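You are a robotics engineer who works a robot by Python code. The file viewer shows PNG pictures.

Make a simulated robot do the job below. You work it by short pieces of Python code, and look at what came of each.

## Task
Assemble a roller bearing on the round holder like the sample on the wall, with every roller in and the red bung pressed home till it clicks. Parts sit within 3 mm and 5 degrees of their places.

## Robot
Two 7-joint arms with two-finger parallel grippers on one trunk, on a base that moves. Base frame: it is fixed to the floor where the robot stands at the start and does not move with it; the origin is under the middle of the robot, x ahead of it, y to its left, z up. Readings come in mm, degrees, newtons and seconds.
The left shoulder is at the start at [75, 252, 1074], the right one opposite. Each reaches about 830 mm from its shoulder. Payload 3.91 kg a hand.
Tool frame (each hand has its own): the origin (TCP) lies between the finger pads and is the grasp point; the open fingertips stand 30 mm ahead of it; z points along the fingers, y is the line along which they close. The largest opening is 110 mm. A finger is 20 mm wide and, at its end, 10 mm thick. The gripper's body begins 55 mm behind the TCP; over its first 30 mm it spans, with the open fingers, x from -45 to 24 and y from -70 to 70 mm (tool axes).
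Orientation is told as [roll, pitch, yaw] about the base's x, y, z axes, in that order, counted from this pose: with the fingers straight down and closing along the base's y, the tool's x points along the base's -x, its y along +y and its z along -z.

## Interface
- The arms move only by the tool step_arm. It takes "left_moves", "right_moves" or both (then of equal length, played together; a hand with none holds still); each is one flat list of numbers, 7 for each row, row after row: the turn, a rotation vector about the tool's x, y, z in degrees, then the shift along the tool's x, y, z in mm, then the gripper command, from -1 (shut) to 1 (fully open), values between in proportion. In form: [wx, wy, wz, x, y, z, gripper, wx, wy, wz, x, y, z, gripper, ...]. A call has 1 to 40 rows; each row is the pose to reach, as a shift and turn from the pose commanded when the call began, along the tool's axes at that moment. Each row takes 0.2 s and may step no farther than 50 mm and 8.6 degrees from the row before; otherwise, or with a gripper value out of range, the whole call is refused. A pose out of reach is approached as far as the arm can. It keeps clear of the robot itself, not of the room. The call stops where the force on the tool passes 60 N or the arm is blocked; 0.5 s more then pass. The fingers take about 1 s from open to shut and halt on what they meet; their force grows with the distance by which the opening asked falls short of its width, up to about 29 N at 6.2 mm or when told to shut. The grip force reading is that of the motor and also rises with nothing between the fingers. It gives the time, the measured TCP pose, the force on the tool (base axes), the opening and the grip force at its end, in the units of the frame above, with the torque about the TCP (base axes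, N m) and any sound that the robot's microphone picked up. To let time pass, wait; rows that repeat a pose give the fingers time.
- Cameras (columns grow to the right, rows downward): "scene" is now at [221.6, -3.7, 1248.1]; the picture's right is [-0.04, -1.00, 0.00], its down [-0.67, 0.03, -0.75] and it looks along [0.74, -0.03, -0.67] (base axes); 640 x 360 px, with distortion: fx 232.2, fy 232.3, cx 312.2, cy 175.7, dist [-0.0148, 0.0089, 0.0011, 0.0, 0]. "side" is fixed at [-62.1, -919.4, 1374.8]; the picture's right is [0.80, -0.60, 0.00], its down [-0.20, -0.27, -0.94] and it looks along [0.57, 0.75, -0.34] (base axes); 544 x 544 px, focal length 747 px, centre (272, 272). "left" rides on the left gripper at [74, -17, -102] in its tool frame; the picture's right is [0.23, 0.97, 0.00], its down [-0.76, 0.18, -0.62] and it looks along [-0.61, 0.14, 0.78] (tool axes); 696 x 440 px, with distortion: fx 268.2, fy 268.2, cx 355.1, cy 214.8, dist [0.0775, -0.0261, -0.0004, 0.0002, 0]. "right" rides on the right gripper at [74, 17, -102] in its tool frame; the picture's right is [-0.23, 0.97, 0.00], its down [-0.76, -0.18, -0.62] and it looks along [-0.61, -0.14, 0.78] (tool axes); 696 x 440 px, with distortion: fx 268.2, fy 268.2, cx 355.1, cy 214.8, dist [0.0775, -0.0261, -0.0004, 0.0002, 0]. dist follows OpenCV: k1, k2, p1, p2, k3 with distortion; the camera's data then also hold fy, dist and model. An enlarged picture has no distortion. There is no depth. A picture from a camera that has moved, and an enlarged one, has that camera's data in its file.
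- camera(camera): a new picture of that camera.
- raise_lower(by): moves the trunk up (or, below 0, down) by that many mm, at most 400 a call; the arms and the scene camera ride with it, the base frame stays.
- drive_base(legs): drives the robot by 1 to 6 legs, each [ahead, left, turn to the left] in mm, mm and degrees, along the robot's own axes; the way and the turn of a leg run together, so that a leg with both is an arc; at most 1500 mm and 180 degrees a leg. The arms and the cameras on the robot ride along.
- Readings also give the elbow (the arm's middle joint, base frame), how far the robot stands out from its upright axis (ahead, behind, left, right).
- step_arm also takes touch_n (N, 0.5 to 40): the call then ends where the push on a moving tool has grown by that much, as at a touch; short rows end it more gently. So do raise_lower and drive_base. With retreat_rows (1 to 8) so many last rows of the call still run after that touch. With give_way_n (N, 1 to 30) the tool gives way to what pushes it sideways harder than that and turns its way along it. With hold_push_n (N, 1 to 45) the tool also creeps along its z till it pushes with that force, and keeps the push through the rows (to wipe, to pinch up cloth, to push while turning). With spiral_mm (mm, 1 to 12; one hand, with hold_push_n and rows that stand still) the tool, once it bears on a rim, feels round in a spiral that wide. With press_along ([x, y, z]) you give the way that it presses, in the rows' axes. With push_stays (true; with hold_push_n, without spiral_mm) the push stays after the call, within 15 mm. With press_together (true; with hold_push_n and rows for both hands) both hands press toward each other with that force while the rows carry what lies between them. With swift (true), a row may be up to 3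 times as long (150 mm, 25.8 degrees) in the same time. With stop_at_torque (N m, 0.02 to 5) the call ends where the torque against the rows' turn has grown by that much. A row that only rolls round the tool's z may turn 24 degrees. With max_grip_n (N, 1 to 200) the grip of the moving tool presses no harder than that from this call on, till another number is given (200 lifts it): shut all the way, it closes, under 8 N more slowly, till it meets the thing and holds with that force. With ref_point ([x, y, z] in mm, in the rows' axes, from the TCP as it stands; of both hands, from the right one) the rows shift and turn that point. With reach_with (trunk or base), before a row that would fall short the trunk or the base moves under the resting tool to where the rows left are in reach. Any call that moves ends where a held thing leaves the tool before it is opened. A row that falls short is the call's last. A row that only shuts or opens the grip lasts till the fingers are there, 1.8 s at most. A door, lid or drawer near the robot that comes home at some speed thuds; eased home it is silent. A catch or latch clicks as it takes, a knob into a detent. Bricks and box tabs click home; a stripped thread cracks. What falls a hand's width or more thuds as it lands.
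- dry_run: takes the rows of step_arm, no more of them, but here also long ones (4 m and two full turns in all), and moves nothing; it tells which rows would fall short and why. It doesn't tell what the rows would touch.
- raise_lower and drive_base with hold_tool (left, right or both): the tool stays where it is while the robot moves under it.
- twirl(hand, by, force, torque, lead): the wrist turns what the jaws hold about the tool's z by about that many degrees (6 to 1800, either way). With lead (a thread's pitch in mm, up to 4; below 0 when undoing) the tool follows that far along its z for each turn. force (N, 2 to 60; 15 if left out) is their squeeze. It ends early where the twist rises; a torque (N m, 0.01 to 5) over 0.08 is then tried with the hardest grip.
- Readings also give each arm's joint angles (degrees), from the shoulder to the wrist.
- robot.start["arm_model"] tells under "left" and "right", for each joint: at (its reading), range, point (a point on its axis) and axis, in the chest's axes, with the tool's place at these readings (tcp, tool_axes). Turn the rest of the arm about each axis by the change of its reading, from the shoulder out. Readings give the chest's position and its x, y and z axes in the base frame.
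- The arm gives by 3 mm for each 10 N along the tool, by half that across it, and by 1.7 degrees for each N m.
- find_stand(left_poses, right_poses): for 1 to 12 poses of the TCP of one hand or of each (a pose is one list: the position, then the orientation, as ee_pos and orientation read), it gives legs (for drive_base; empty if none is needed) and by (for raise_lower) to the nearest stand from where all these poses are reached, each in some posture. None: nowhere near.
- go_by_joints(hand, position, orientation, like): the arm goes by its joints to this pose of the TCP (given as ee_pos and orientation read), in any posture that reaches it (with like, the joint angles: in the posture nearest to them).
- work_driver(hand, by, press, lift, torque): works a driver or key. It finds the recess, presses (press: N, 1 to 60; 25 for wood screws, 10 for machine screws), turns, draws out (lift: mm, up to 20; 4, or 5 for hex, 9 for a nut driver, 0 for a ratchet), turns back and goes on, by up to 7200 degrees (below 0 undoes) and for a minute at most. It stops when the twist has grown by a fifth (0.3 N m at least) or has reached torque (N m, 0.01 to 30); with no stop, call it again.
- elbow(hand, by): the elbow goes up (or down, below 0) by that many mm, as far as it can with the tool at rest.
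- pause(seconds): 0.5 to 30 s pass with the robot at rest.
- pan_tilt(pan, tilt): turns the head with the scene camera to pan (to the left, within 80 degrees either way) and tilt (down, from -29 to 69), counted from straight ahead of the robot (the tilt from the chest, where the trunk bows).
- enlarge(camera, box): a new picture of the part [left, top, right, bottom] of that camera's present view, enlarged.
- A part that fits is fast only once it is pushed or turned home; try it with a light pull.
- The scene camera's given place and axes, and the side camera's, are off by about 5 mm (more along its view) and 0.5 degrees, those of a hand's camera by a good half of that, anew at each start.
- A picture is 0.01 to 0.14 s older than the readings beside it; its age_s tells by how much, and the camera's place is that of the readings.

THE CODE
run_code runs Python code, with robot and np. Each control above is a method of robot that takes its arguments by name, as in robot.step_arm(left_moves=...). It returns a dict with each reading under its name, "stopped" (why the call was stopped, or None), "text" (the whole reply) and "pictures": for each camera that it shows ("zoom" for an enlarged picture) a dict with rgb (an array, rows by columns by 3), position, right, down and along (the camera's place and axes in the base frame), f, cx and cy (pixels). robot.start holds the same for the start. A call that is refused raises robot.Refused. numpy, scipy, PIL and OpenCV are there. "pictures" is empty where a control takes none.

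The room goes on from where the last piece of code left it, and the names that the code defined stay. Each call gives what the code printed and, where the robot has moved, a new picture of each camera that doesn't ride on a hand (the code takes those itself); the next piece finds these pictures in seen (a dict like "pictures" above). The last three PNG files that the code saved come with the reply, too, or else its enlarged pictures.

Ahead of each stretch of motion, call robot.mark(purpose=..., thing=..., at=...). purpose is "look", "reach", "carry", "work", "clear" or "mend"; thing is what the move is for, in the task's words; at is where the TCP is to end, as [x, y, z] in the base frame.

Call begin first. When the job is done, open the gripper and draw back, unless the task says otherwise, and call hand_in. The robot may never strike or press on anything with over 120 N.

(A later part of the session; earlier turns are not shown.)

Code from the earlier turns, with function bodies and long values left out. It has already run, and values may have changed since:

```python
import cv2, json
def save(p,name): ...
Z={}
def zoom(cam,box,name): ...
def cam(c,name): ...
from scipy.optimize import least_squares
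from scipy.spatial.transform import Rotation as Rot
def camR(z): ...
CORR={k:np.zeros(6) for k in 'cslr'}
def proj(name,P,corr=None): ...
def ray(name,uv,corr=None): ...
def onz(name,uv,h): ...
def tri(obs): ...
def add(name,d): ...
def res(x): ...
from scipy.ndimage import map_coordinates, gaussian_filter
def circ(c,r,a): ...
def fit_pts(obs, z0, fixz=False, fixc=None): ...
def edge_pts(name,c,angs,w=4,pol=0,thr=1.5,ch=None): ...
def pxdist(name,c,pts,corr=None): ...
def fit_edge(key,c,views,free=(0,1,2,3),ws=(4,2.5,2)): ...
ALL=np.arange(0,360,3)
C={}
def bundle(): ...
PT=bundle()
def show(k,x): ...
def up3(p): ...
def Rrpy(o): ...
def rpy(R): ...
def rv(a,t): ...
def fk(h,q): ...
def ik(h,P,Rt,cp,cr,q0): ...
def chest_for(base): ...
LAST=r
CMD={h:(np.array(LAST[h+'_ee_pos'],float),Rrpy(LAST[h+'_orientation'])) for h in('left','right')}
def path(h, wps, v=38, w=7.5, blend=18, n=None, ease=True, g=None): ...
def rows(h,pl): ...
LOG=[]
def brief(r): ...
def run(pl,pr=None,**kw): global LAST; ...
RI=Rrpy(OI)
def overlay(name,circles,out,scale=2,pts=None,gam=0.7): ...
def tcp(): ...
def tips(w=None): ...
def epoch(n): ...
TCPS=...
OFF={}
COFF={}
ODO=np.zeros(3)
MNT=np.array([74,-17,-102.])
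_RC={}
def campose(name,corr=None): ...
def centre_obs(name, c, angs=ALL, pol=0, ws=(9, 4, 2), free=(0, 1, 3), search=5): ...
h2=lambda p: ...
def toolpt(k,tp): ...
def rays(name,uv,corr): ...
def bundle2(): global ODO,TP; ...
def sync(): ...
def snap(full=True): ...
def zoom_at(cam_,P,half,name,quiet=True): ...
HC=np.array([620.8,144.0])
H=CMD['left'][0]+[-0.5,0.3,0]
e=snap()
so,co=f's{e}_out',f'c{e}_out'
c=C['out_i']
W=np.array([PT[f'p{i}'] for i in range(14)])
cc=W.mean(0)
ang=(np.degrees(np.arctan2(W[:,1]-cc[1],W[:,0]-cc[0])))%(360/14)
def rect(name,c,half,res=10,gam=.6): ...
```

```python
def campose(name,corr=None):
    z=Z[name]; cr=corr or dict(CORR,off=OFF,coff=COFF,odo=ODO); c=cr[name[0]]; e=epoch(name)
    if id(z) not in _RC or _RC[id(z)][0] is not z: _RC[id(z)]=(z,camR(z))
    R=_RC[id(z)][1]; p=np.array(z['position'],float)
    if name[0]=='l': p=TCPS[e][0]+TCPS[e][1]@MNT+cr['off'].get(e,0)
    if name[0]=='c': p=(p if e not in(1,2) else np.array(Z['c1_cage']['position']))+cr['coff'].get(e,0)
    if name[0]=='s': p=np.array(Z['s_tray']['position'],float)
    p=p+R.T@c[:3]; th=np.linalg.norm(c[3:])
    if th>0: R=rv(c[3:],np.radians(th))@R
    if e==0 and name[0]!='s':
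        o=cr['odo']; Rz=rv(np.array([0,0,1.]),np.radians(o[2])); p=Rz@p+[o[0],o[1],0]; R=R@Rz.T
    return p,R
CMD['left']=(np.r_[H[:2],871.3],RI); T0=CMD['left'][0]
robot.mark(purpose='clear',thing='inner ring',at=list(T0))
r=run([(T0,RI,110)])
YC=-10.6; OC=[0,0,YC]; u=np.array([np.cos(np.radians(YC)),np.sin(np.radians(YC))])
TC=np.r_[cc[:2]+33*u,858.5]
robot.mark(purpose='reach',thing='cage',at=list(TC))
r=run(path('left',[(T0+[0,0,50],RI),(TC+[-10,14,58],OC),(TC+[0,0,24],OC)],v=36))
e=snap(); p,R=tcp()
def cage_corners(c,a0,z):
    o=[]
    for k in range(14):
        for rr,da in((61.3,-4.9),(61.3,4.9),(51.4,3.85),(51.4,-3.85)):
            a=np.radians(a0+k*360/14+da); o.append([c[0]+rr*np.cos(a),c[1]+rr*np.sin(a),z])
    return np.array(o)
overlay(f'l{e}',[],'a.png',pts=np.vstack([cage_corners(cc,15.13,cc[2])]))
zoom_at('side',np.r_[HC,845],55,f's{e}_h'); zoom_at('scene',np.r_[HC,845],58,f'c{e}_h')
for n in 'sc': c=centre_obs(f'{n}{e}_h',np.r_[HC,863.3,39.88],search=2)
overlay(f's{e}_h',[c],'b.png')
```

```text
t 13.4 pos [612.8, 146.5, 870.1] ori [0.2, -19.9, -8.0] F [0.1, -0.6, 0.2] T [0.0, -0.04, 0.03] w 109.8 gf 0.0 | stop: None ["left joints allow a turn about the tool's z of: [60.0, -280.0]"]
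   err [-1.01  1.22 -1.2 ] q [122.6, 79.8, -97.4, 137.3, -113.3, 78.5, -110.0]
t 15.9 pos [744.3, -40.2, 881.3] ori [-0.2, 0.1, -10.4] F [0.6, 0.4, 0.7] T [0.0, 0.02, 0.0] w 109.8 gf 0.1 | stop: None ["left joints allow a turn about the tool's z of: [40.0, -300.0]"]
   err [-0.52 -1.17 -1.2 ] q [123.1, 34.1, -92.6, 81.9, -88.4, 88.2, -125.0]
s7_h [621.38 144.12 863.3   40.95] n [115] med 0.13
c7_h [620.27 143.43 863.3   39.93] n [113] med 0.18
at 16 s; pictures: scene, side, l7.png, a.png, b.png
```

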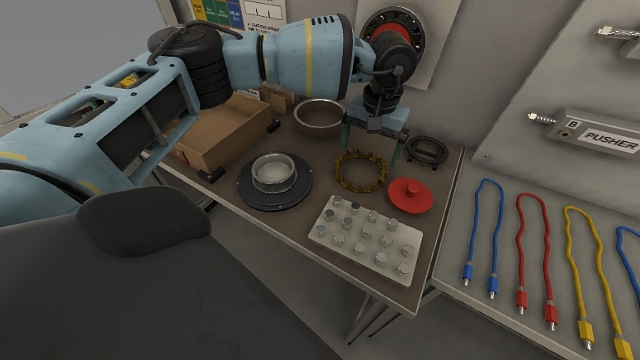

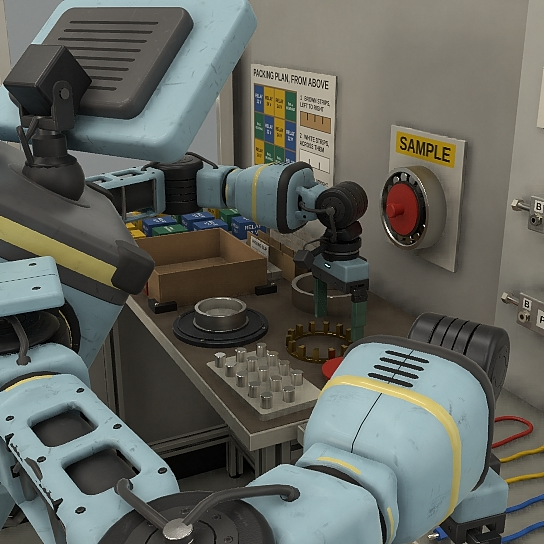

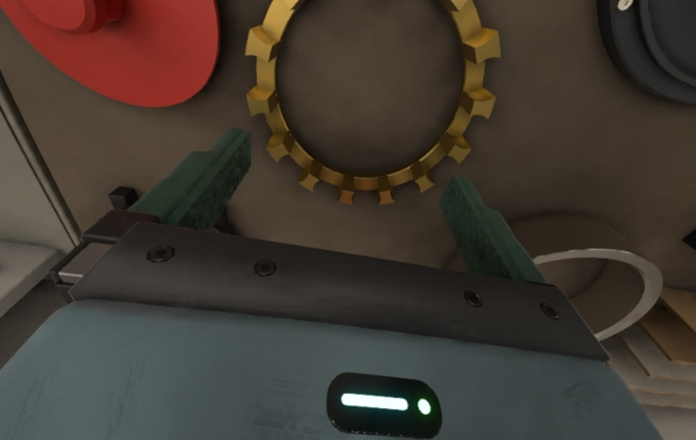

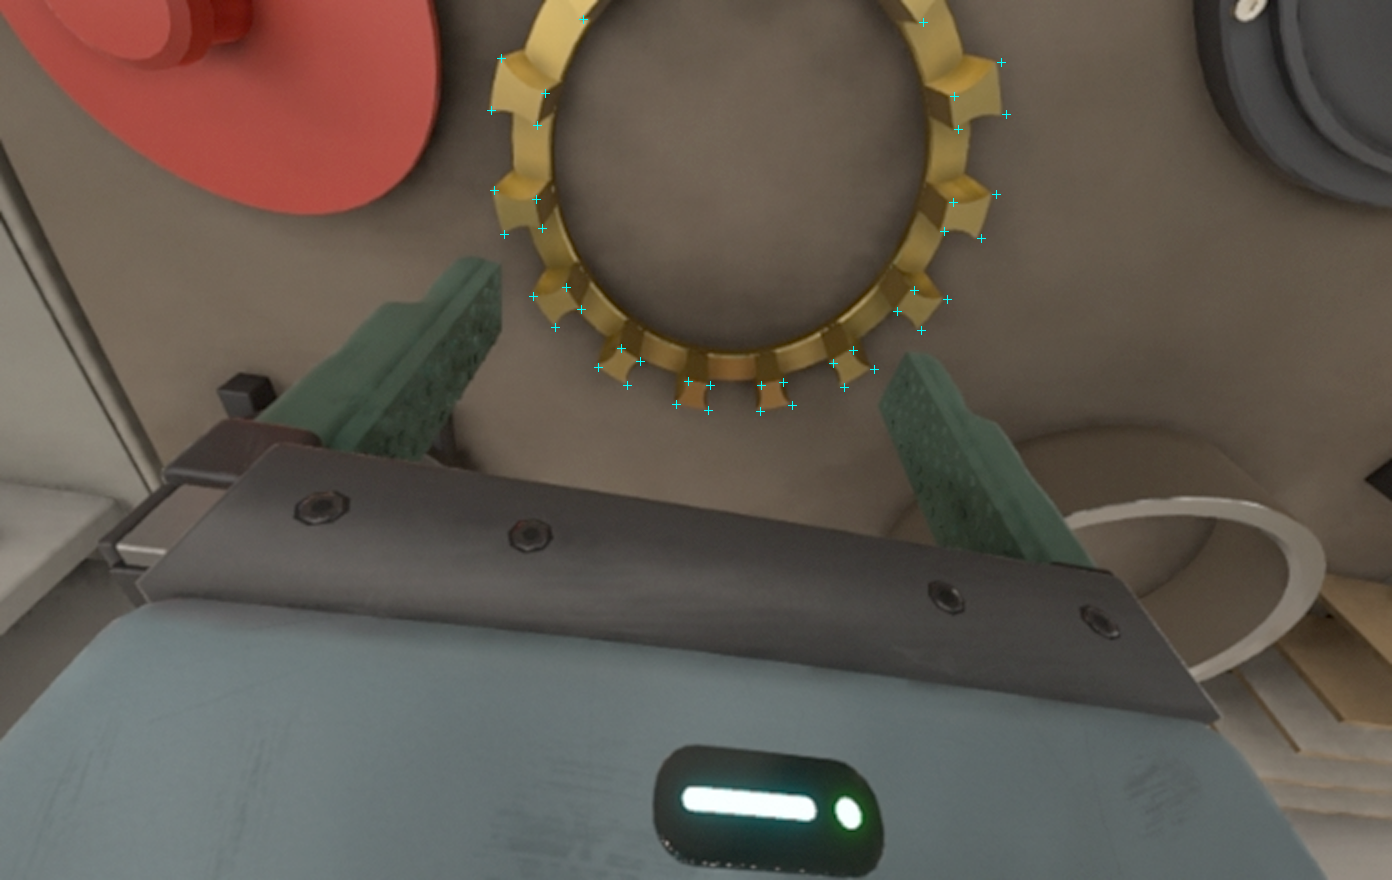

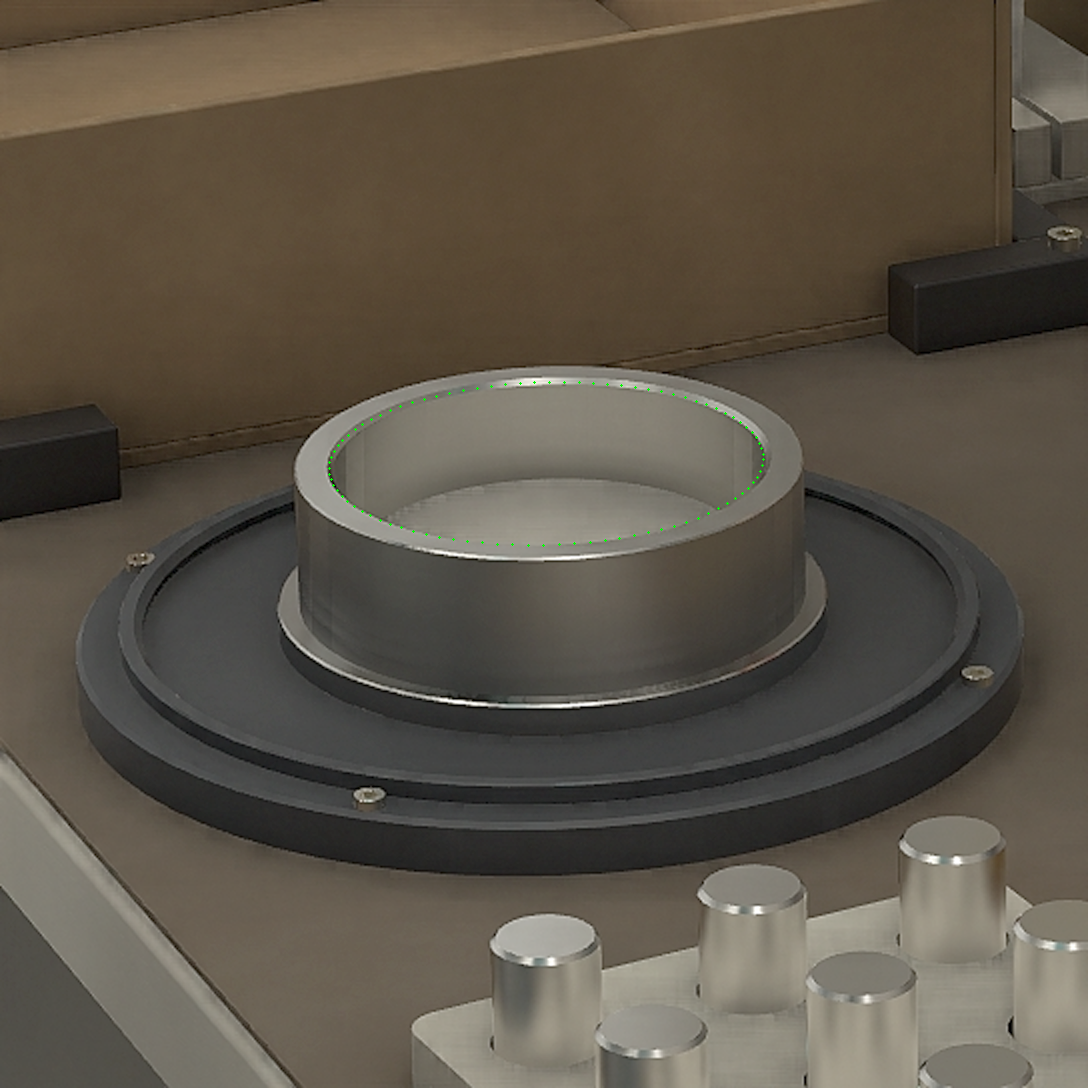

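```python
_G={}
def smooth(name):
    z=Z[name]
    if name not in _G or _G[name][0] is not z: _G[name]=(z,gaussian_filter(z['rgb'].astype(float),(.7,.7,0)))
    return _G[name][1]
def search(name,P,Tn,w,thr=2.,pol=None):
    # P points, Tn outward normals (3D) with tangent = z x normal; returns uv, normal, found offsets, ok
    g=smooth(name); H,W=g.shape[:2]
    uv=proj(name,P); t=proj(name,P+.05*Tn[:,3:])-uv; t/=np.linalg.norm(t,axis=1)[:,None]+1e-12
    n=np.stack([t[:,1],-t[:,0]],1); o=proj(name,P+.05*Tn[:,:3])-uv; n*=np.where((n*o).sum(1)<0,-1,1)[:,None]
    ss=np.arange(-w-.5,w+.51,.25); prof=0
    for k in(-1,0,1):
        q=uv[:,None]+ss[None,:,None]*n[:,None]+k*t[:,None]
        prof=prof+np.stack([map_coordinates(g[...,j],[q[...,1],q[...,0]],order=1) for j in range(3)],-1)/3
    d=prof[:,4:]-prof[:,:-4]; sm=ss[2:-2]
    m=np.linalg.norm(d,axis=2)/3**.5 if pol is None else pol*d.mean(2)
    i=(m*np.exp(-.5*(sm/(w*.9))**2)).argmax(1); ii=np.arange(len(P))
    ww=np.clip(m-.6*m[ii,i][:,None],0,None)*(np.abs(sm[None]-sm[i][:,None])<=1.25)
    s=(ww*sm).sum(1)/(ww.sum(1)+1e-9)
    ok=(m[ii,i]>thr)&(i>0)&(i<len(sm)-1)&(uv[:,0]>w+2)&(uv[:,0]<W-w-2)&(uv[:,1]>w+2)&(uv[:,1]<H-w-2)
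    return uv+s[:,None]*n,n,ok
def fit_model(names,model,x0,free,ws=(7,4,2.5,2),prior=None,pol=None,verbose=True):
    x=np.array(x0,float); free=list(free)
    for w in ws:
        S=[]
        for n in names:
            P,Tn,vis=model(x,n); q,nn,ok=search(n,P,Tn,w,pol=pol); S.append((n,q,nn,ok&vis))
        def f(d):
            y=x.copy(); y[free]+=d
            r=[((proj(n,model(y,None)[0][ok])-q[ok])*nn[ok]).sum(1) for n,q,nn,ok in S if ok.any()]
            if prior is not None: r.append((y-x0)[free]/np.array(prior)[free]*.5)
            return np.concatenate(r)
        s=least_squares(f,np.zeros(len(free)),loss='cauchy',f_scale=max(.5,w/5)); x[free]+=s.x
    if verbose: print(names,x,'n',[int(a[3].sum()) for a in S],'med',np.median(np.abs(s.fun)).round(2))
    fit_model.q=(sum(int(a[3].sum()) for a in S),float(np.median(np.abs(s.fun))))
    return x
WID={}
def hidden(name,P):
    # hidden by the left gripper?
    e=epoch(name); p,R=TCPS[e]; c,_=campose(name); w=WID.get(e,LAST['left_gripper_width'])/2
    a=R.T@(c-p); b=(P-p)@R; d=b-a; hid=np.zeros(len(P),bool)
    for lo,hi in (([-11.5,w-1,-56],[11.5,w+11,31]),([-11.5,-w-11,-56],[11.5,-w+1,31]),([-12,w,-56],[12,w+16,6]),([-12,-w-16,-56],[12,-w,6]),([-46,-max(60,w+18),-105],[25.5,max(60,w+18),-53]))+((([-45,-45,-240],[45,45,-100]),([20,-42,-135],[100,8,-85])) if name[0]!='l' else ()):
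        with np.errstate(divide='ignore',invalid='ignore'): t1=(np.array(lo)-a)/d; t2=(np.array(hi)-a)/d
        tn=np.minimum(t1,t2).max(1); tf=np.maximum(t1,t2).min(1); hid|=(tn<tf)&(tn<1)&(tf>0)
    return hid
def pol2(a): return np.stack([np.cos(a),np.sin(a),0*a],-1)
def cage_model(x,name):
    # x: cx,cy,ztop,a0,tiltx,tilty,ro,ri,rp,pitch
    P=[];N=[]
    for k in range(14):
        a=np.radians(x[3]+k*360/14)
        b=a+np.radians(np.linspace(-3.6,3.6,6)); P.append(x[6]*pol2(b)); N.append(pol2(b))
        b=a+np.radians(np.linspace(-2.5,2.5,4)); P.append(x[7]*pol2(b)); N.append(-pol2(b))
        ap=a+np.pi/14
        for s in(-1,1):
            b=ap+s*np.radians(np.linspace(72,116,5)); P.append(x[9]*pol2(np.array(ap))+x[8]*pol2(b)); N.append(-pol2(b))
    P=np.vstack(P); N=np.vstack(N); T=np.cross([0,0,1],N); Rm=Rot.from_rotvec(np.radians([x[4],x[5],0])).as_matrix()
    P=P@Rm.T+x[:3]
    return P,np.c_[N@Rm.T,T@Rm.T],(None if name is None else ~hidden(name,P))
def draw(name,P,out,scale=2,gam=.7):
    im=cv2.resize(Z[name]['rgb'],None,fx=scale,fy=scale,interpolation=cv2.INTER_CUBIC); im=(255*(im/255.)**gam).astype(np.uint8)
    for u,v in proj(name,P):
        if abs(u)<2000 and abs(v)<2000: cv2.circle(im,(int(round((u+.5)*scale-.5)),int(round((v+.5)*scale-.5))),1,(0,255,0),-1)
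    if out: save(im,out)
    return im
zoom_at('left',p+R@[12,0,37],160,f'l{e}_c')
xc=fit_model([f'l{e}_c'],cage_model,[*cc,15.13,0,0,61.3,51.4,9.5,56.4],[0,1,2,3])
xc=fit_model([f'l{e}_c'],cage_model,xc,[0,1,2,3,7,8,9],ws=(3,2))
x2=fit_model([f'l{e}_c'],cage_model,xc,[0,1,2,3,4,5],ws=(3,2))
x3=fit_model(['s6_cage','s_cage','c1_cage','l1_cage','r_cage'],cage_model,[*cc,15.13,0,0,61.3,51.4,9.5,56.4],[0,1,2,3,6,7,8,9],ws=(3,2,2))
draw(f'l{e}_c',cage_model(xc,None)[0],'a.png'); print(R.T@(xc[:3]-p))
```

```text
['l7_c'] [712.73 -33.54 843.44  15.08   0.     0.    61.3   51.4    9.5   56.4 ] n [181] med 0.17
['l7_c'] [712.67 -33.55 843.51  15.06   0.     0.    61.3   51.37   9.38  56.2 ] n [181] med 0.11
['l7_c'] [712.66 -33.56 843.43  15.08   0.05  -0.2   61.3   51.37   9.38  56.2 ] n [181] med 0.05
['s6_cage', 's_cage', 'c1_cage', 'l1_cage', 'r_cage'] [712.45 -32.95 844.5   15.15   0.     0.    61.39  51.45   9.38  56.21] n [274, 280, 280, 279, 264] med 0.27
[32.24  0.97 37.85]
at 16 s; pictures: a.png
```

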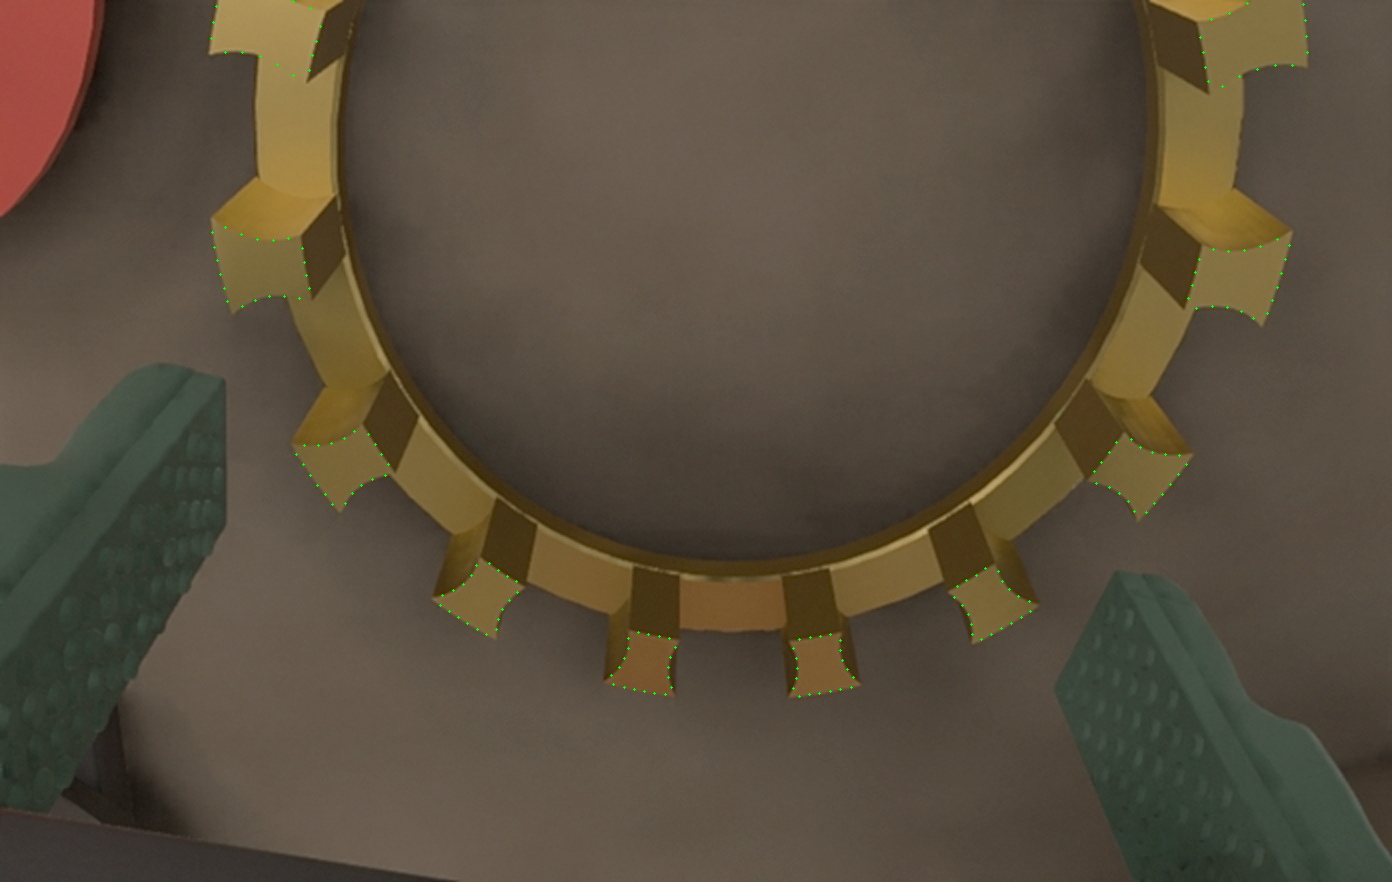

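```python
CG=[61.39,51.45,9.39,56.26]
RC=CMD['left'][1]; T0=CMD['left'][0]; T=T0+RC@[-0.8,1.0,23.8]
r=run([(T0+RC@[-0.8,1.0,12],RC,110),(T,RC,110),(T,RC,0)])
e=snap(False); WID[e]=LAST['left_gripper_width']; p,R=tcp()
zoom_at('left',p+R@[8,0,14],185,f'l{e}_c')
xg=fit_model([f'l{e}_c'],cage_model,[*xc[:6],*CG],[0,1,2,3,4,5]); print(R.T@(xg[:3]-p))
draw(f'l{e}_c',cage_model(xg,None)[0],'a.png'); cg_t=R.T@(xg[:3]-p)
```

```text
t 17.6 pos [743.9, -36.1, 857.4] ori [-0.3, 0.0, -10.3] F [0.8, -0.3, 0.2] T [-0.2, -0.01, 0.03] w 101.5 gf 28.6 | stop: None ["left joints allow a turn about the tool's z of: [40.0, -290.0]"]
   err [-1.89  2.1  -1.3 ] q [120.8, 34.4, -93.3, 82.0, -90.0, 86.0, -125.0]
['l8_c'] [711.57 -30.47 843.43  15.56   0.14  -0.25  61.39  51.45   9.39  56.26] n [177] med 0.06
[32.81 -0.17 13.97]
at 18 s; pictures: scene, side, a.png
```

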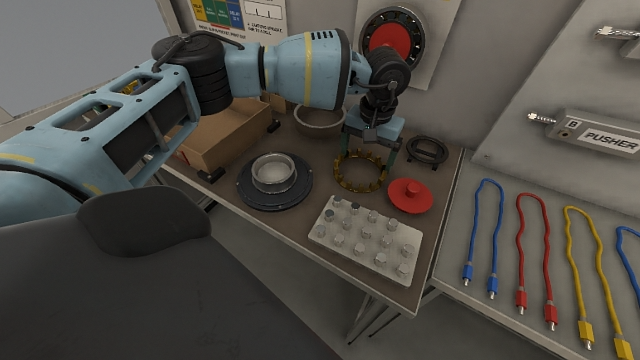

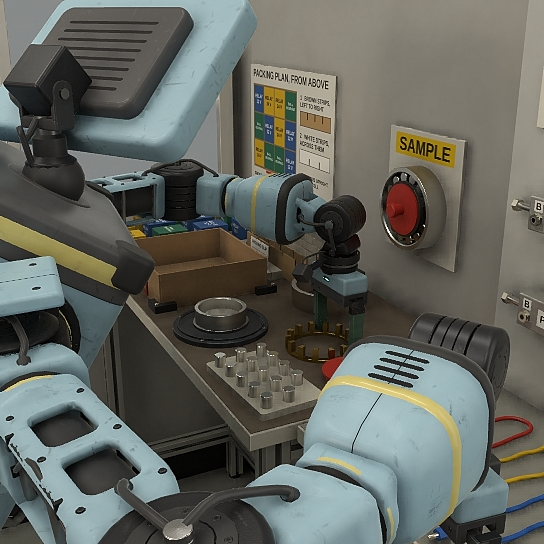

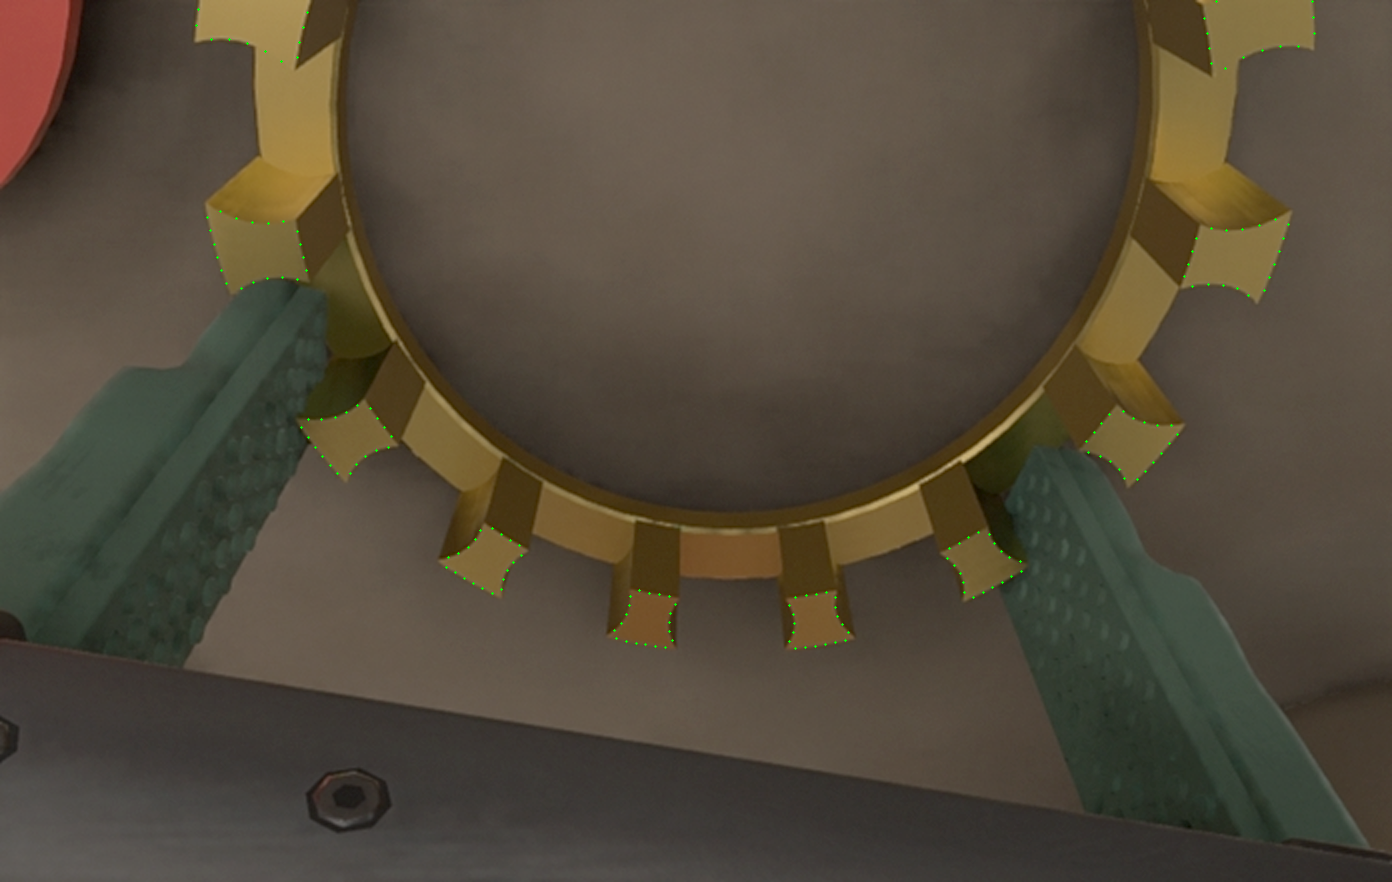

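```python
zoom_at('side',[712,-33,835],46,f's{e}_cage'); zoom_at('scene',[712,-33,835],55,f'c{e}_cage')
fit_model([f's{e}_cage'],cage_model,[712,-32,844.5,15.3,0,0,*CG],[0,1,3]); fit_model([f'c{e}_cage'],cage_model,[712,-32,844.5,15.3,0,0,*CG],[0,1,3])
fit_model(['s6_cage'],cage_model,[712,-32,844.5,15.3,0,0,*CG],[0,1,3])
CR1=np.array([[0.8127,-0.2583,-0.5222],[0.3029,0.953,0],[0.4977,-0.1581,0.8528]]).T
for tgt,r in LOG:
    pf,Rf,_=fk('left',r['left_joint angles']); print('cmd',tgt[0],'read-cmd',r['left_ee_pos']-tgt[0],'fk-cmd',np.array([169,-72.9,1084.5])+CR1@pf-tgt[0],'chest',r['chest position'],r['chest axes'][0],r['left_elbow'])
```

```text
['s8_cage'] [712.2  -31.66 844.5   15.53   0.     0.    61.39  51.45   9.39  56.26] n [222] med 0.27
['c8_cage'] [712.13 -31.54 844.5   15.45   0.     0.    61.39  51.45   9.39  56.26] n [221] med 0.09
['s6_cage'] [712.44 -32.91 844.5   15.17   0.     0.    61.39  51.45   9.39  56.26] n [274] med 0.26
cmd [831.93 -28.65 925.79] read-cmd [0.97 1.85 2.81] fk-cmd [1.67 1.15 1.12] chest [168.8, -72.7, 1084.8] [0.8129, -0.2583, -0.522] [587.1, 233.0, 1107.2]
cmd [859.73 -30.95 863.29] read-cmd [-0.23 -3.05 -2.69] fk-cmd [ 0.62 -2.85 -3.86] chest [168.9, -72.8, 1084.7] [0.8129, -0.2583, -0.522] [590.8, 203.8, 1071.8]
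cmd [860.01 -30.92 861.3 ] read-cmd [-1.01  0.02 -0.7 ] fk-cmd [ 0.41 -0.48 -1.45] chest [168.9, -72.9, 1084.7] [0.8128, -0.2583, -0.5221] [592.7, 209.0, 1075.0]
cmd [614.31 144.98 893.3 ] read-cmd [ 0.79 -0.48 -0.5 ] fk-cmd [ 0.26 -0.49 -4.29] chest [167.7, -71.1, 1085.9] [0.8136, -0.2587, -0.5207] [444.8, 442.6, 1081.4]
cmd [613.81 145.28 869.8 ] read-cmd [0.79 0.62 1.5 ] fk-cmd [ 0.28 -0.55 -2.53] chest [167.4, -71.2, 1085.9] [0.8137, -0.2587, -0.5205] [443.8, 441.4, 1076.4]
cmd [613.81 145.28 871.3 ] read-cmd [-1.01  1.22 -1.2 ] fk-cmd [ 0.3   0.61 -4.08] chest [167.3, -71.2, 1085.9] [0.8138, -0.2587, -0.5204] [441.5, 443.4, 1073.9]
cmd [744.82 -39.03 882.5 ] read-cmd [-0.52 -1.17 -1.2 ] fk-cmd [-0.2  -0.92  1.24] chest [168.6, -72.5, 1082.7] [0.812, -0.258, -0.5235] [591.9, 226.6, 1079.3]
cmd [745.79 -38.2  858.7 ] read-cmd [-1.89  2.1  -1.3 ] fk-cmd [-1.19  0.95  0.1 ] chest [168.7, -72.5, 1082.7] [0.8119, -0.258, -0.5236] [589.5, 228.9, 1068.2]
at 18 s; pictures: 116_zoom.png, 118_zoom.png
```

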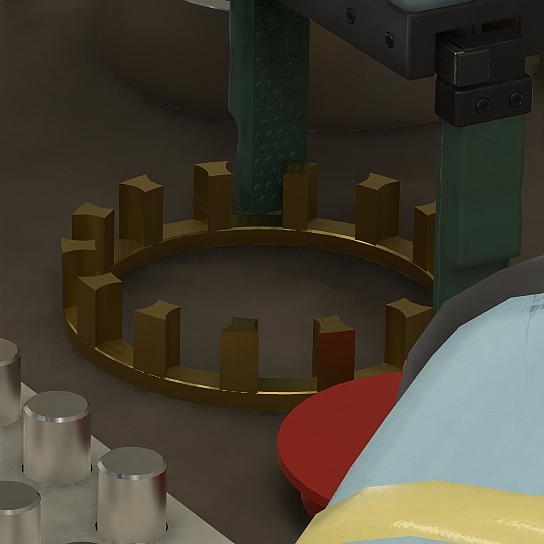

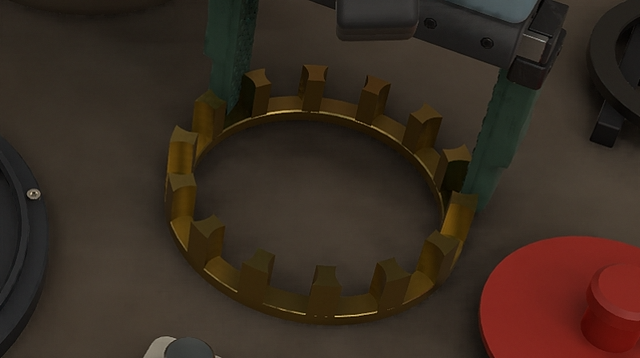

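```python
IC=np.array([620.7,144.1])
T0=CMD['left'][0].copy(); H=np.r_[IC-(RC@cg_t)[:2],T0[2]+51]
robot.mark(purpose='carry',thing='cage',at=list(H-[0,0,41]))
r=run(path('left',[(T0+[0,0,45],RC),(np.r_[(T0[:2]+H[:2])/2,T0[2]+72],RC),(H+[2,-4,14],RC),(H,RC)],v=32))
e=snap(False); WID[e]=LAST['left_gripper_width']; p,R=tcp()
zoom_at('left',p+R@[10,0,20],185,f'l{e}_c')
xg=fit_model([f'l{e}_c'],cage_model,[*(p+R@cg_t),*xg[3:6],*CG],[0,1,2,3,4,5]); print(R.T@(xg[:3]-p))
overlay(f'l{e}_c',[np.r_[IC,863.3,39.9],np.r_[IC,863.3,47.1]],'a.png',pts=cage_corners(xg,xg[3],xg[2]))
zoom_at('side',np.r_[HC,860],55,f's{e}_h'); overlay(f's{e}_h',[],'b.png',pts=cage_corners(xg,xg[3],xg[2]))
```

```text
t 20.0 pos [651.2, 139.1, 907.9] ori [-0.2, -0.2, -10.3] F [0.4, -0.6, -3.5] T [-0.03, -0.06, 0.01] w 101.5 gf 28.7 | stop: None ["left joints allow a turn about the tool's z of: [40.0, -290.0]"]
   err [-1.78  0.87 -1.8 ] q [123.6, 69.1, -89.6, 116.0, -88.1, 91.8, -125.8]
['l9_c'] [618.73 144.63 893.67  15.51   0.17  -0.49  61.39  51.45   9.39  56.26] n [177] med 0.07
[32.99 -0.31 14.11]
at 20 s; pictures: scene, side, a.png, b.png
```

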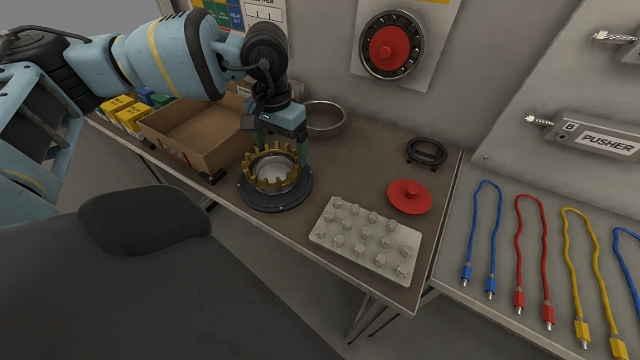

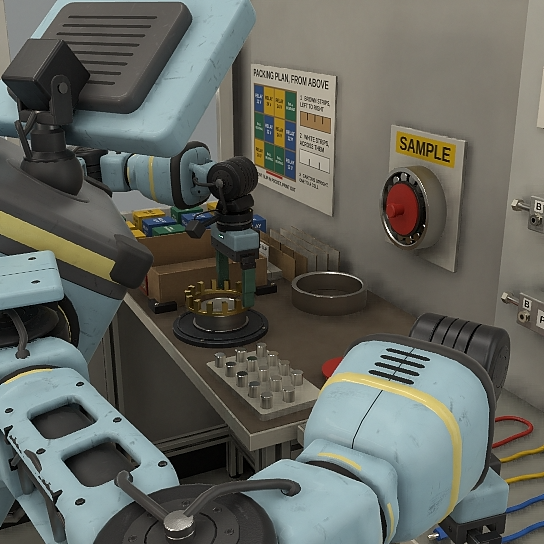

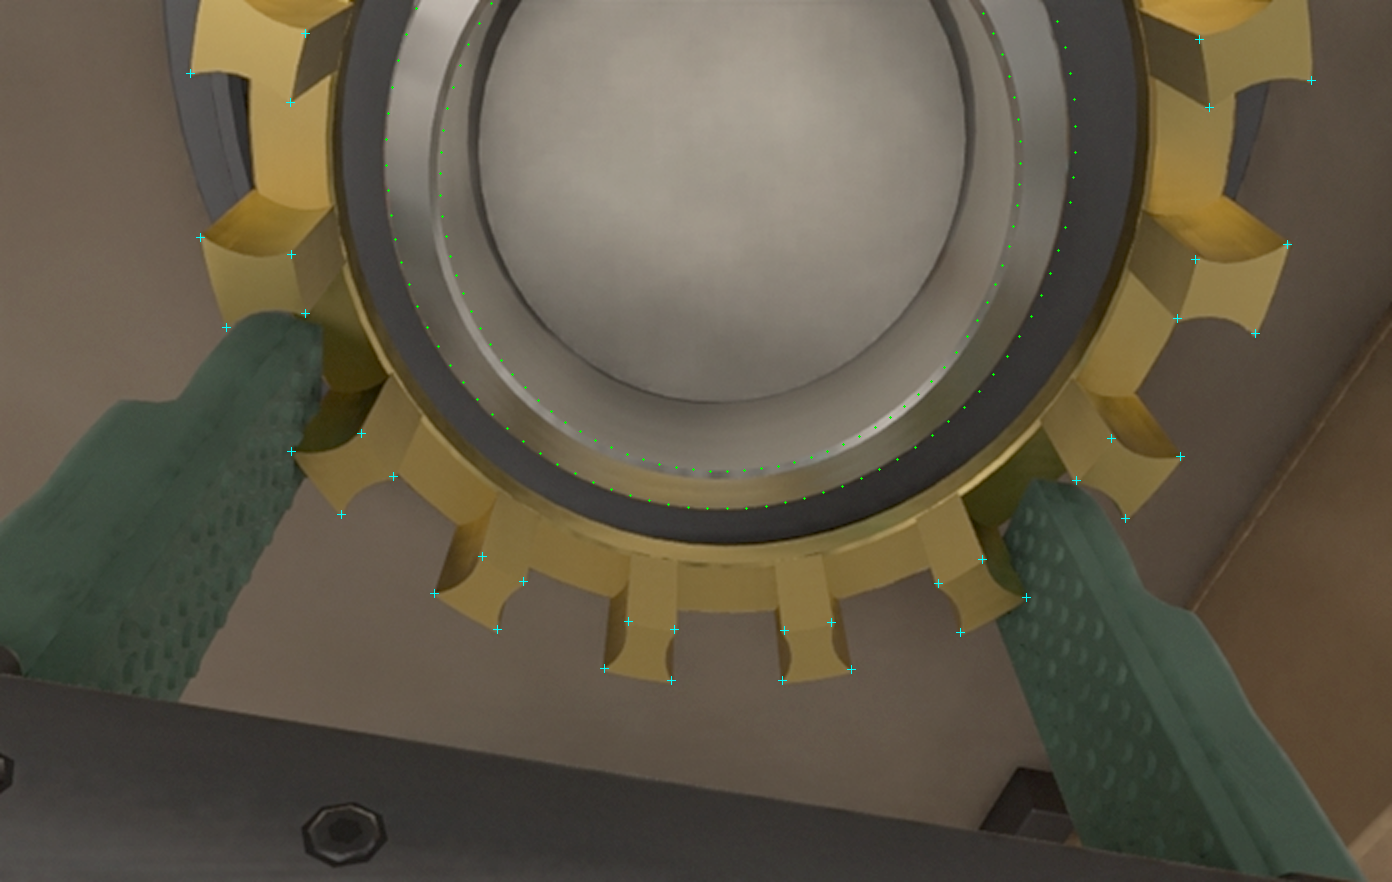

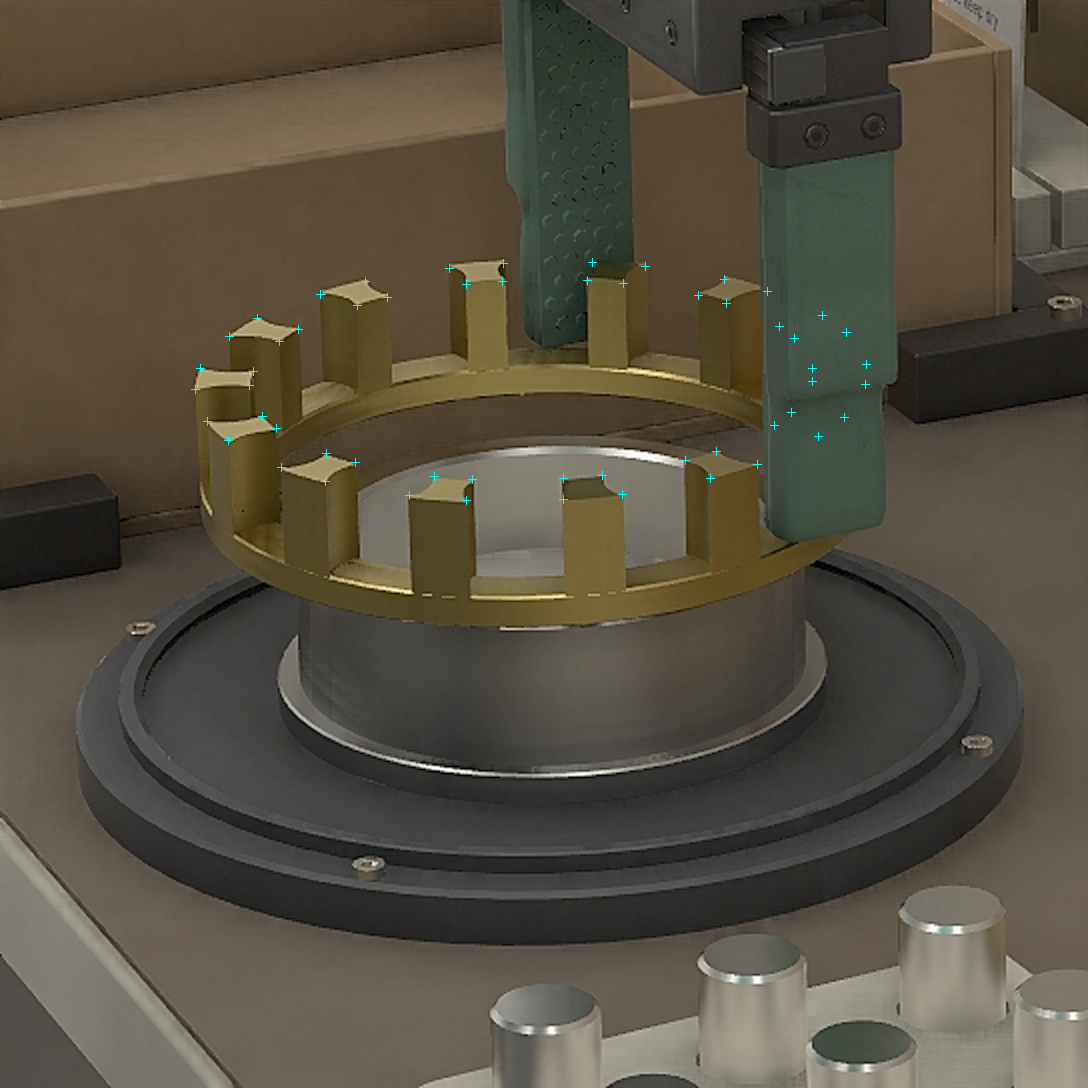

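```python
def polar(name,c,r0,r1,a0,a1,dz=None):
    rr=np.arange(r0,r1,.05); aa=np.arange(a0,a1,.5); g=smooth(name); o=[]
    for r_ in rr:
        uv=proj(name,circ(c,r_,aa)); o.append([map_coordinates(g[...,j],[uv[:,1],uv[:,0]],order=1,mode='nearest').mean() for j in range(3)])
    o=np.array(o); d=np.linalg.norm(np.gradient(o,axis=0),axis=1)
    pk=[i for i in range(2,len(d)-2) if d[i]==d[max(0,i-4):i+5].max() and d[i]>.4]
    return [(round(float(rr[i]),2),round(float(d[i]*np.sign(np.gradient(o.mean(1))[i])),1)) for i in pk]
def ring_model(prof,angs=ALL):
    def m(x,name):
        a=np.radians(angs); N=pol2(a); P=np.vstack([r*N+[0,0,dz] for r,dz in prof]); N=np.tile(N,(len(prof),1))
        Rm=Rot.from_rotvec(np.radians([x[3],x[4],0])).as_matrix() if len(x)>3 else np.eye(3); P=P@Rm.T+x[:3]
        return P,np.c_[N@Rm.T,np.cross([0,0,1],N)@Rm.T],(None if name is None else ~hidden(name,P))
    return m
xb=fit_model([f'l{e}_c'],ring_model([(37.0,0)]),[*HC,844],[0,1,2]); print('cam',campose(f'l{e}_c')[0])
xi=fit_model([f'l{e}_c'],ring_model([(47.0,0)]),[*xb[:2],xb[2]+18.8],[0,1,2],pol=-1)
for a in(-100,-10,80): print(a,polar(f'l{e}_c',xi,38,49,a-8,a+8))
print('cage base, plane of base top')
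for a in(-100,-10+12.86,80): print(a,polar('l8_c',[711.57,-30.47,843.43-18.3],46,64,a-3,a+3))
print('flange in side')
for n,c in (('s7_h',[620.6,144.1,836]),('s7_h',[620.6,144.1,863]),('c7_h',[620.3,143.6,836]),('c7_h',[620.3,143.6,863])):
    pc=campose(n)[0]; a=np.degrees(np.arctan2(c[1]-pc[1],c[0]-pc[0]))
    print(n,c[2],polar(n,c,44,55,a+90,a+96),polar(n,c,44,55,a-96,a-90))
p5=TCPS[5][0]; x5=fit_model(['l5_h'],ring_model([(47.0,0)],np.arange(-100,90,3.)),[621.6,143.5,885],[0,1,2],ws=(4,2))
for a in(-115,95): print(a,polar('l5_h',x5-[0,0,27],47,55,a-5,a+5))
print(polar('l5_h',x5-[0,0,27],44,56,160,180))
```

```text
['l9_c'] [620.49 143.44 844.18] n [85] med 0.09
cam [ 575.4   136.15 1011.35]
['l9_c'] [621.24 143.5  862.63] n [83] med 0.14
-100 [(39.25, 0.4), (39.9, -3.7), (41.1, 5.8), (47.0, -7.1)]
-10 [(39.7, -0.7), (41.2, 1.5), (46.95, -4.2)]
80 [(39.8, -1.9), (41.25, -1.4), (46.95, -3.9)]
cage base, plane of base top
-100 [(48.95, -0.7), (50.1, -1.2), (51.25, 5.4), (52.1, 6.3), (60.85, -9.8)]
2.8599999999999994 [(48.25, 0.9), (51.2, 4.0), (52.35, -1.7), (60.5, 0.4), (61.35, -2.6)]
80 [(49.15, 1.0), (51.4, 3.8), (52.35, 2.2), (61.3, -4.6)]
flange in side
s7_h 836 [(44.55, -0.6), (46.15, 7.4), (50.3, -6.6)] [(45.3, 0.7), (47.45, 2.8), (51.4, -3.1)]
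s7_h 863 [(45.95, -8.1)] [(47.25, -3.4)]
c7_h 836 [(46.85, 3.1), (50.65, -5.3)] [(45.85, 0.8), (47.1, 3.3), (50.7, -5.2)]
c7_h 863 [(46.5, -6.0)] [(46.85, -5.7)]
['l5_h'] [623.44 143.59 884.33] n [64] med 0.06
-115 [(47.5, -0.8), (51.05, 5.8), (51.6, -5.2)]
95 [(47.2, -0.7), (47.55, -0.9), (47.95, -0.7), (48.85, -0.4), (51.25, -1.9)]
[(45.05, 0.8), (46.6, 0.8), (47.6, 0.6), (52.1, -12.0), (54.8, 4.7), (55.4, -1.0)]
at 20 s; pictures: none, as the robot has not moved
```

```python
T0=CMD['left'][0].copy(); d=np.array([1.8,-1.2,0])
r=run([(T0+d+[0,0,-6],RC,0),(T0+d+[0,0,-18],RC,0),(T0+d+[0,0,-27],RC,0),(T0+d+[0,0,-31],RC,0)])
e=snap(False); WID[e]=LAST['left_gripper_width']; p,R=tcp()
zoom_at('left',p+R@[10,0,20],185,f'l{e}_c')
xg=fit_model([f'l{e}_c'],cage_model,[*(p+R@cg_t),*xg[3:6],*CG],[0,1,2,3,4,5]); print(R.T@(xg[:3]-p))
xb=fit_model([f'l{e}_c'],ring_model([(37.0,0)]),[*HC,844],[0,1,2])
INR=ring_model([(47.0,-.7),(41.15,0),(39.85,-1.2)])
xi=fit_model([f'l{e}_c'],INR,[*xb[:2],xb[2]+19.3],[0,1,2],ws=(3,2,1.5))
print('offset',xi[:2]-xg[:2],xb[:2]-xg[:2])
draw(f'l{e}_c',INR(xi,None)[0],'a.png')
```

```text
t 21.1 pos [654.0, 137.8, 878.7] ori [-0.2, -0.2, -10.3] F [-0.5, 0.3, -3.3] T [0.01, -0.14, -0.02] w 101.5 gf 29.3 | stop: None ["left joints allow a turn about the tool's z of: [40.0, -290.0]"]
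   err [-0.78  0.77 -0.  ] q [123.5, 68.6, -93.8, 115.4, -90.2, 87.7, -126.0]
['l10_c'] [621.44 143.44 864.46  15.53   0.19  -0.43  61.39  51.45   9.39  56.26] n [186] med 0.09
[33.09 -0.23 14.13]
['l10_c'] [619.99 144.05 843.19] n [85] med 0.09
['l10_c'] [620.88 144.15 862.11] n [238] med 0.46
offset [-0.56  0.71] [-1.45  0.61]
at 21 s; pictures: scene, side, a.png
```

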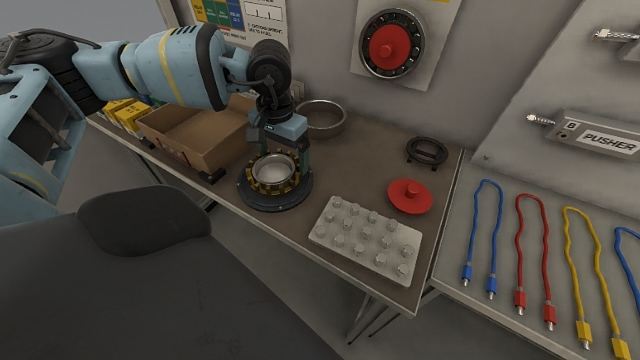

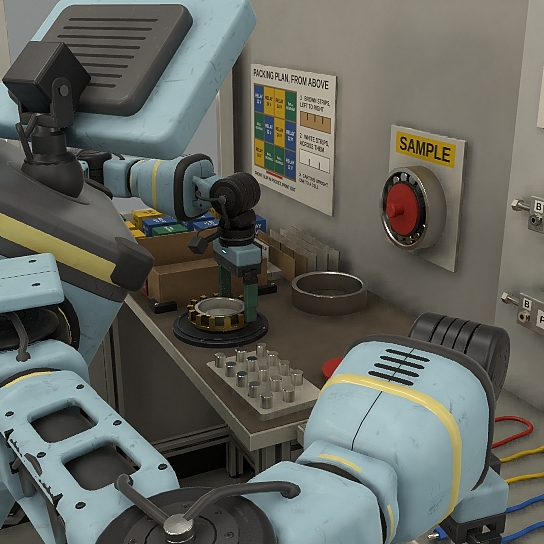

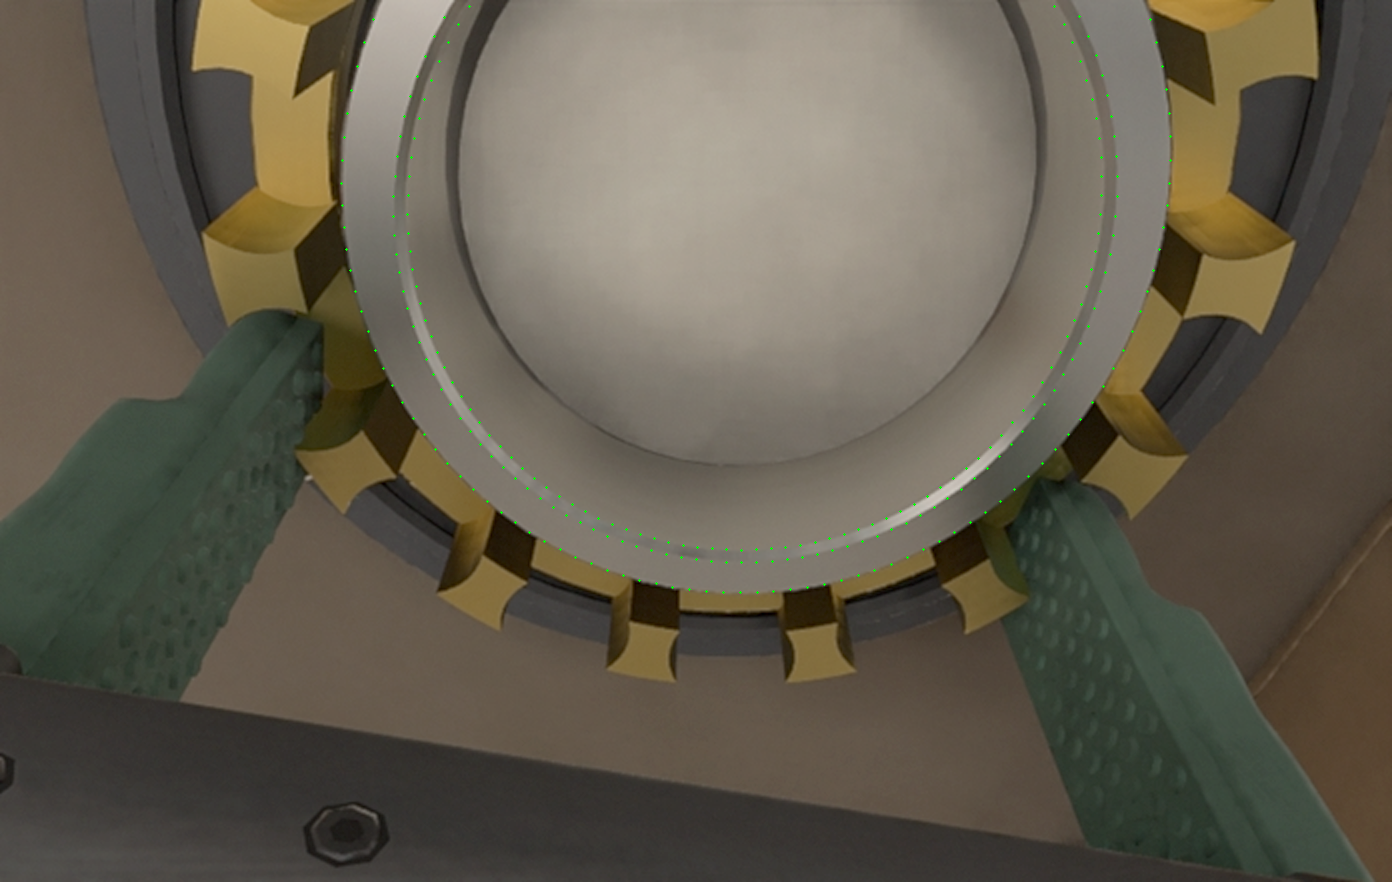

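```python
INR=ring_model([(46.95,0)])
xi=fit_model([f'l{e}_c'],INR,[*xi[:2],xi[2]-.7],[0,1,2],ws=(3,2,1.5),pol=-1)
d=np.r_[xi[:2]-xg[:2]-[.1,.05],0]; print(d, xg[2]-xi[2])
T0=CMD['left'][0].copy()
r=run([(T0+d+[0,0,-2],RC,0),(T0+d+[0,0,-5],RC,0),(T0+d+[0,0,-8],RC,0),(T0+d+[0,0,-11],RC,0),(T0+d+[0,0,-13],RC,0)],touch_n=5)
e=snap(False); WID[e]=LAST['left_gripper_width']; p,R=tcp()
zoom_at('left',p+R@[10,0,20],185,f'l{e}_c')
xg=fit_model([f'l{e}_c'],cage_model,[*(p+R@cg_t),*xg[3:6],*CG],[0,1,2,3,4,5]); print(R.T@(xg[:3]-p))
xi=fit_model([f'l{e}_c'],INR,xi,[0,1,2],pol=-1); print(xi-xg[:3])
zoom_at('side',np.r_[HC,845],55,f's{e}_h'); overlay(f's{e}_h',[],'b.png')
```

```text
['l10_c'] [620.87 144.15 861.49] n [83] med 0.33
[-0.67  0.66  0.  ] 2.965762720191151
t 22.8 pos [651.0, 138.5, 867.3] ori [-0.3, -0.1, -10.3] F [0.1, -0.4, -2.6] T [-0.05, -0.02, 0.0] w 101.5 gf 28.7 | stop: stopped in row 5 (left hand): the force on the tool changed by as much as was asked; the commanded pose now lies on the row's line, as far along as the tool got ["left joints allow a turn about the tool's z of: [40.0, -290.0]", "stopped in row 5 (left hand): the force on the tool changed by as much as was asked; the commanded pose now lies on the row's line, as far along as the tool got"]
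   err [-3.11  0.81  1.6 ] q [122.1, 68.7, -94.2, 115.6, -91.2, 86.5, -125.8]
['l11_c'] [618.45 143.99 853.18  15.46   0.06  -0.25  61.39  51.45   9.39  56.26] n [159] med 0.1
[33.03 -0.34 14.06]
['l11_c'] [619.48 144.42 861.29] n [87] med 0.22
[1.03 0.43 8.11]
at 23 s; pictures: scene, side, b.png
```

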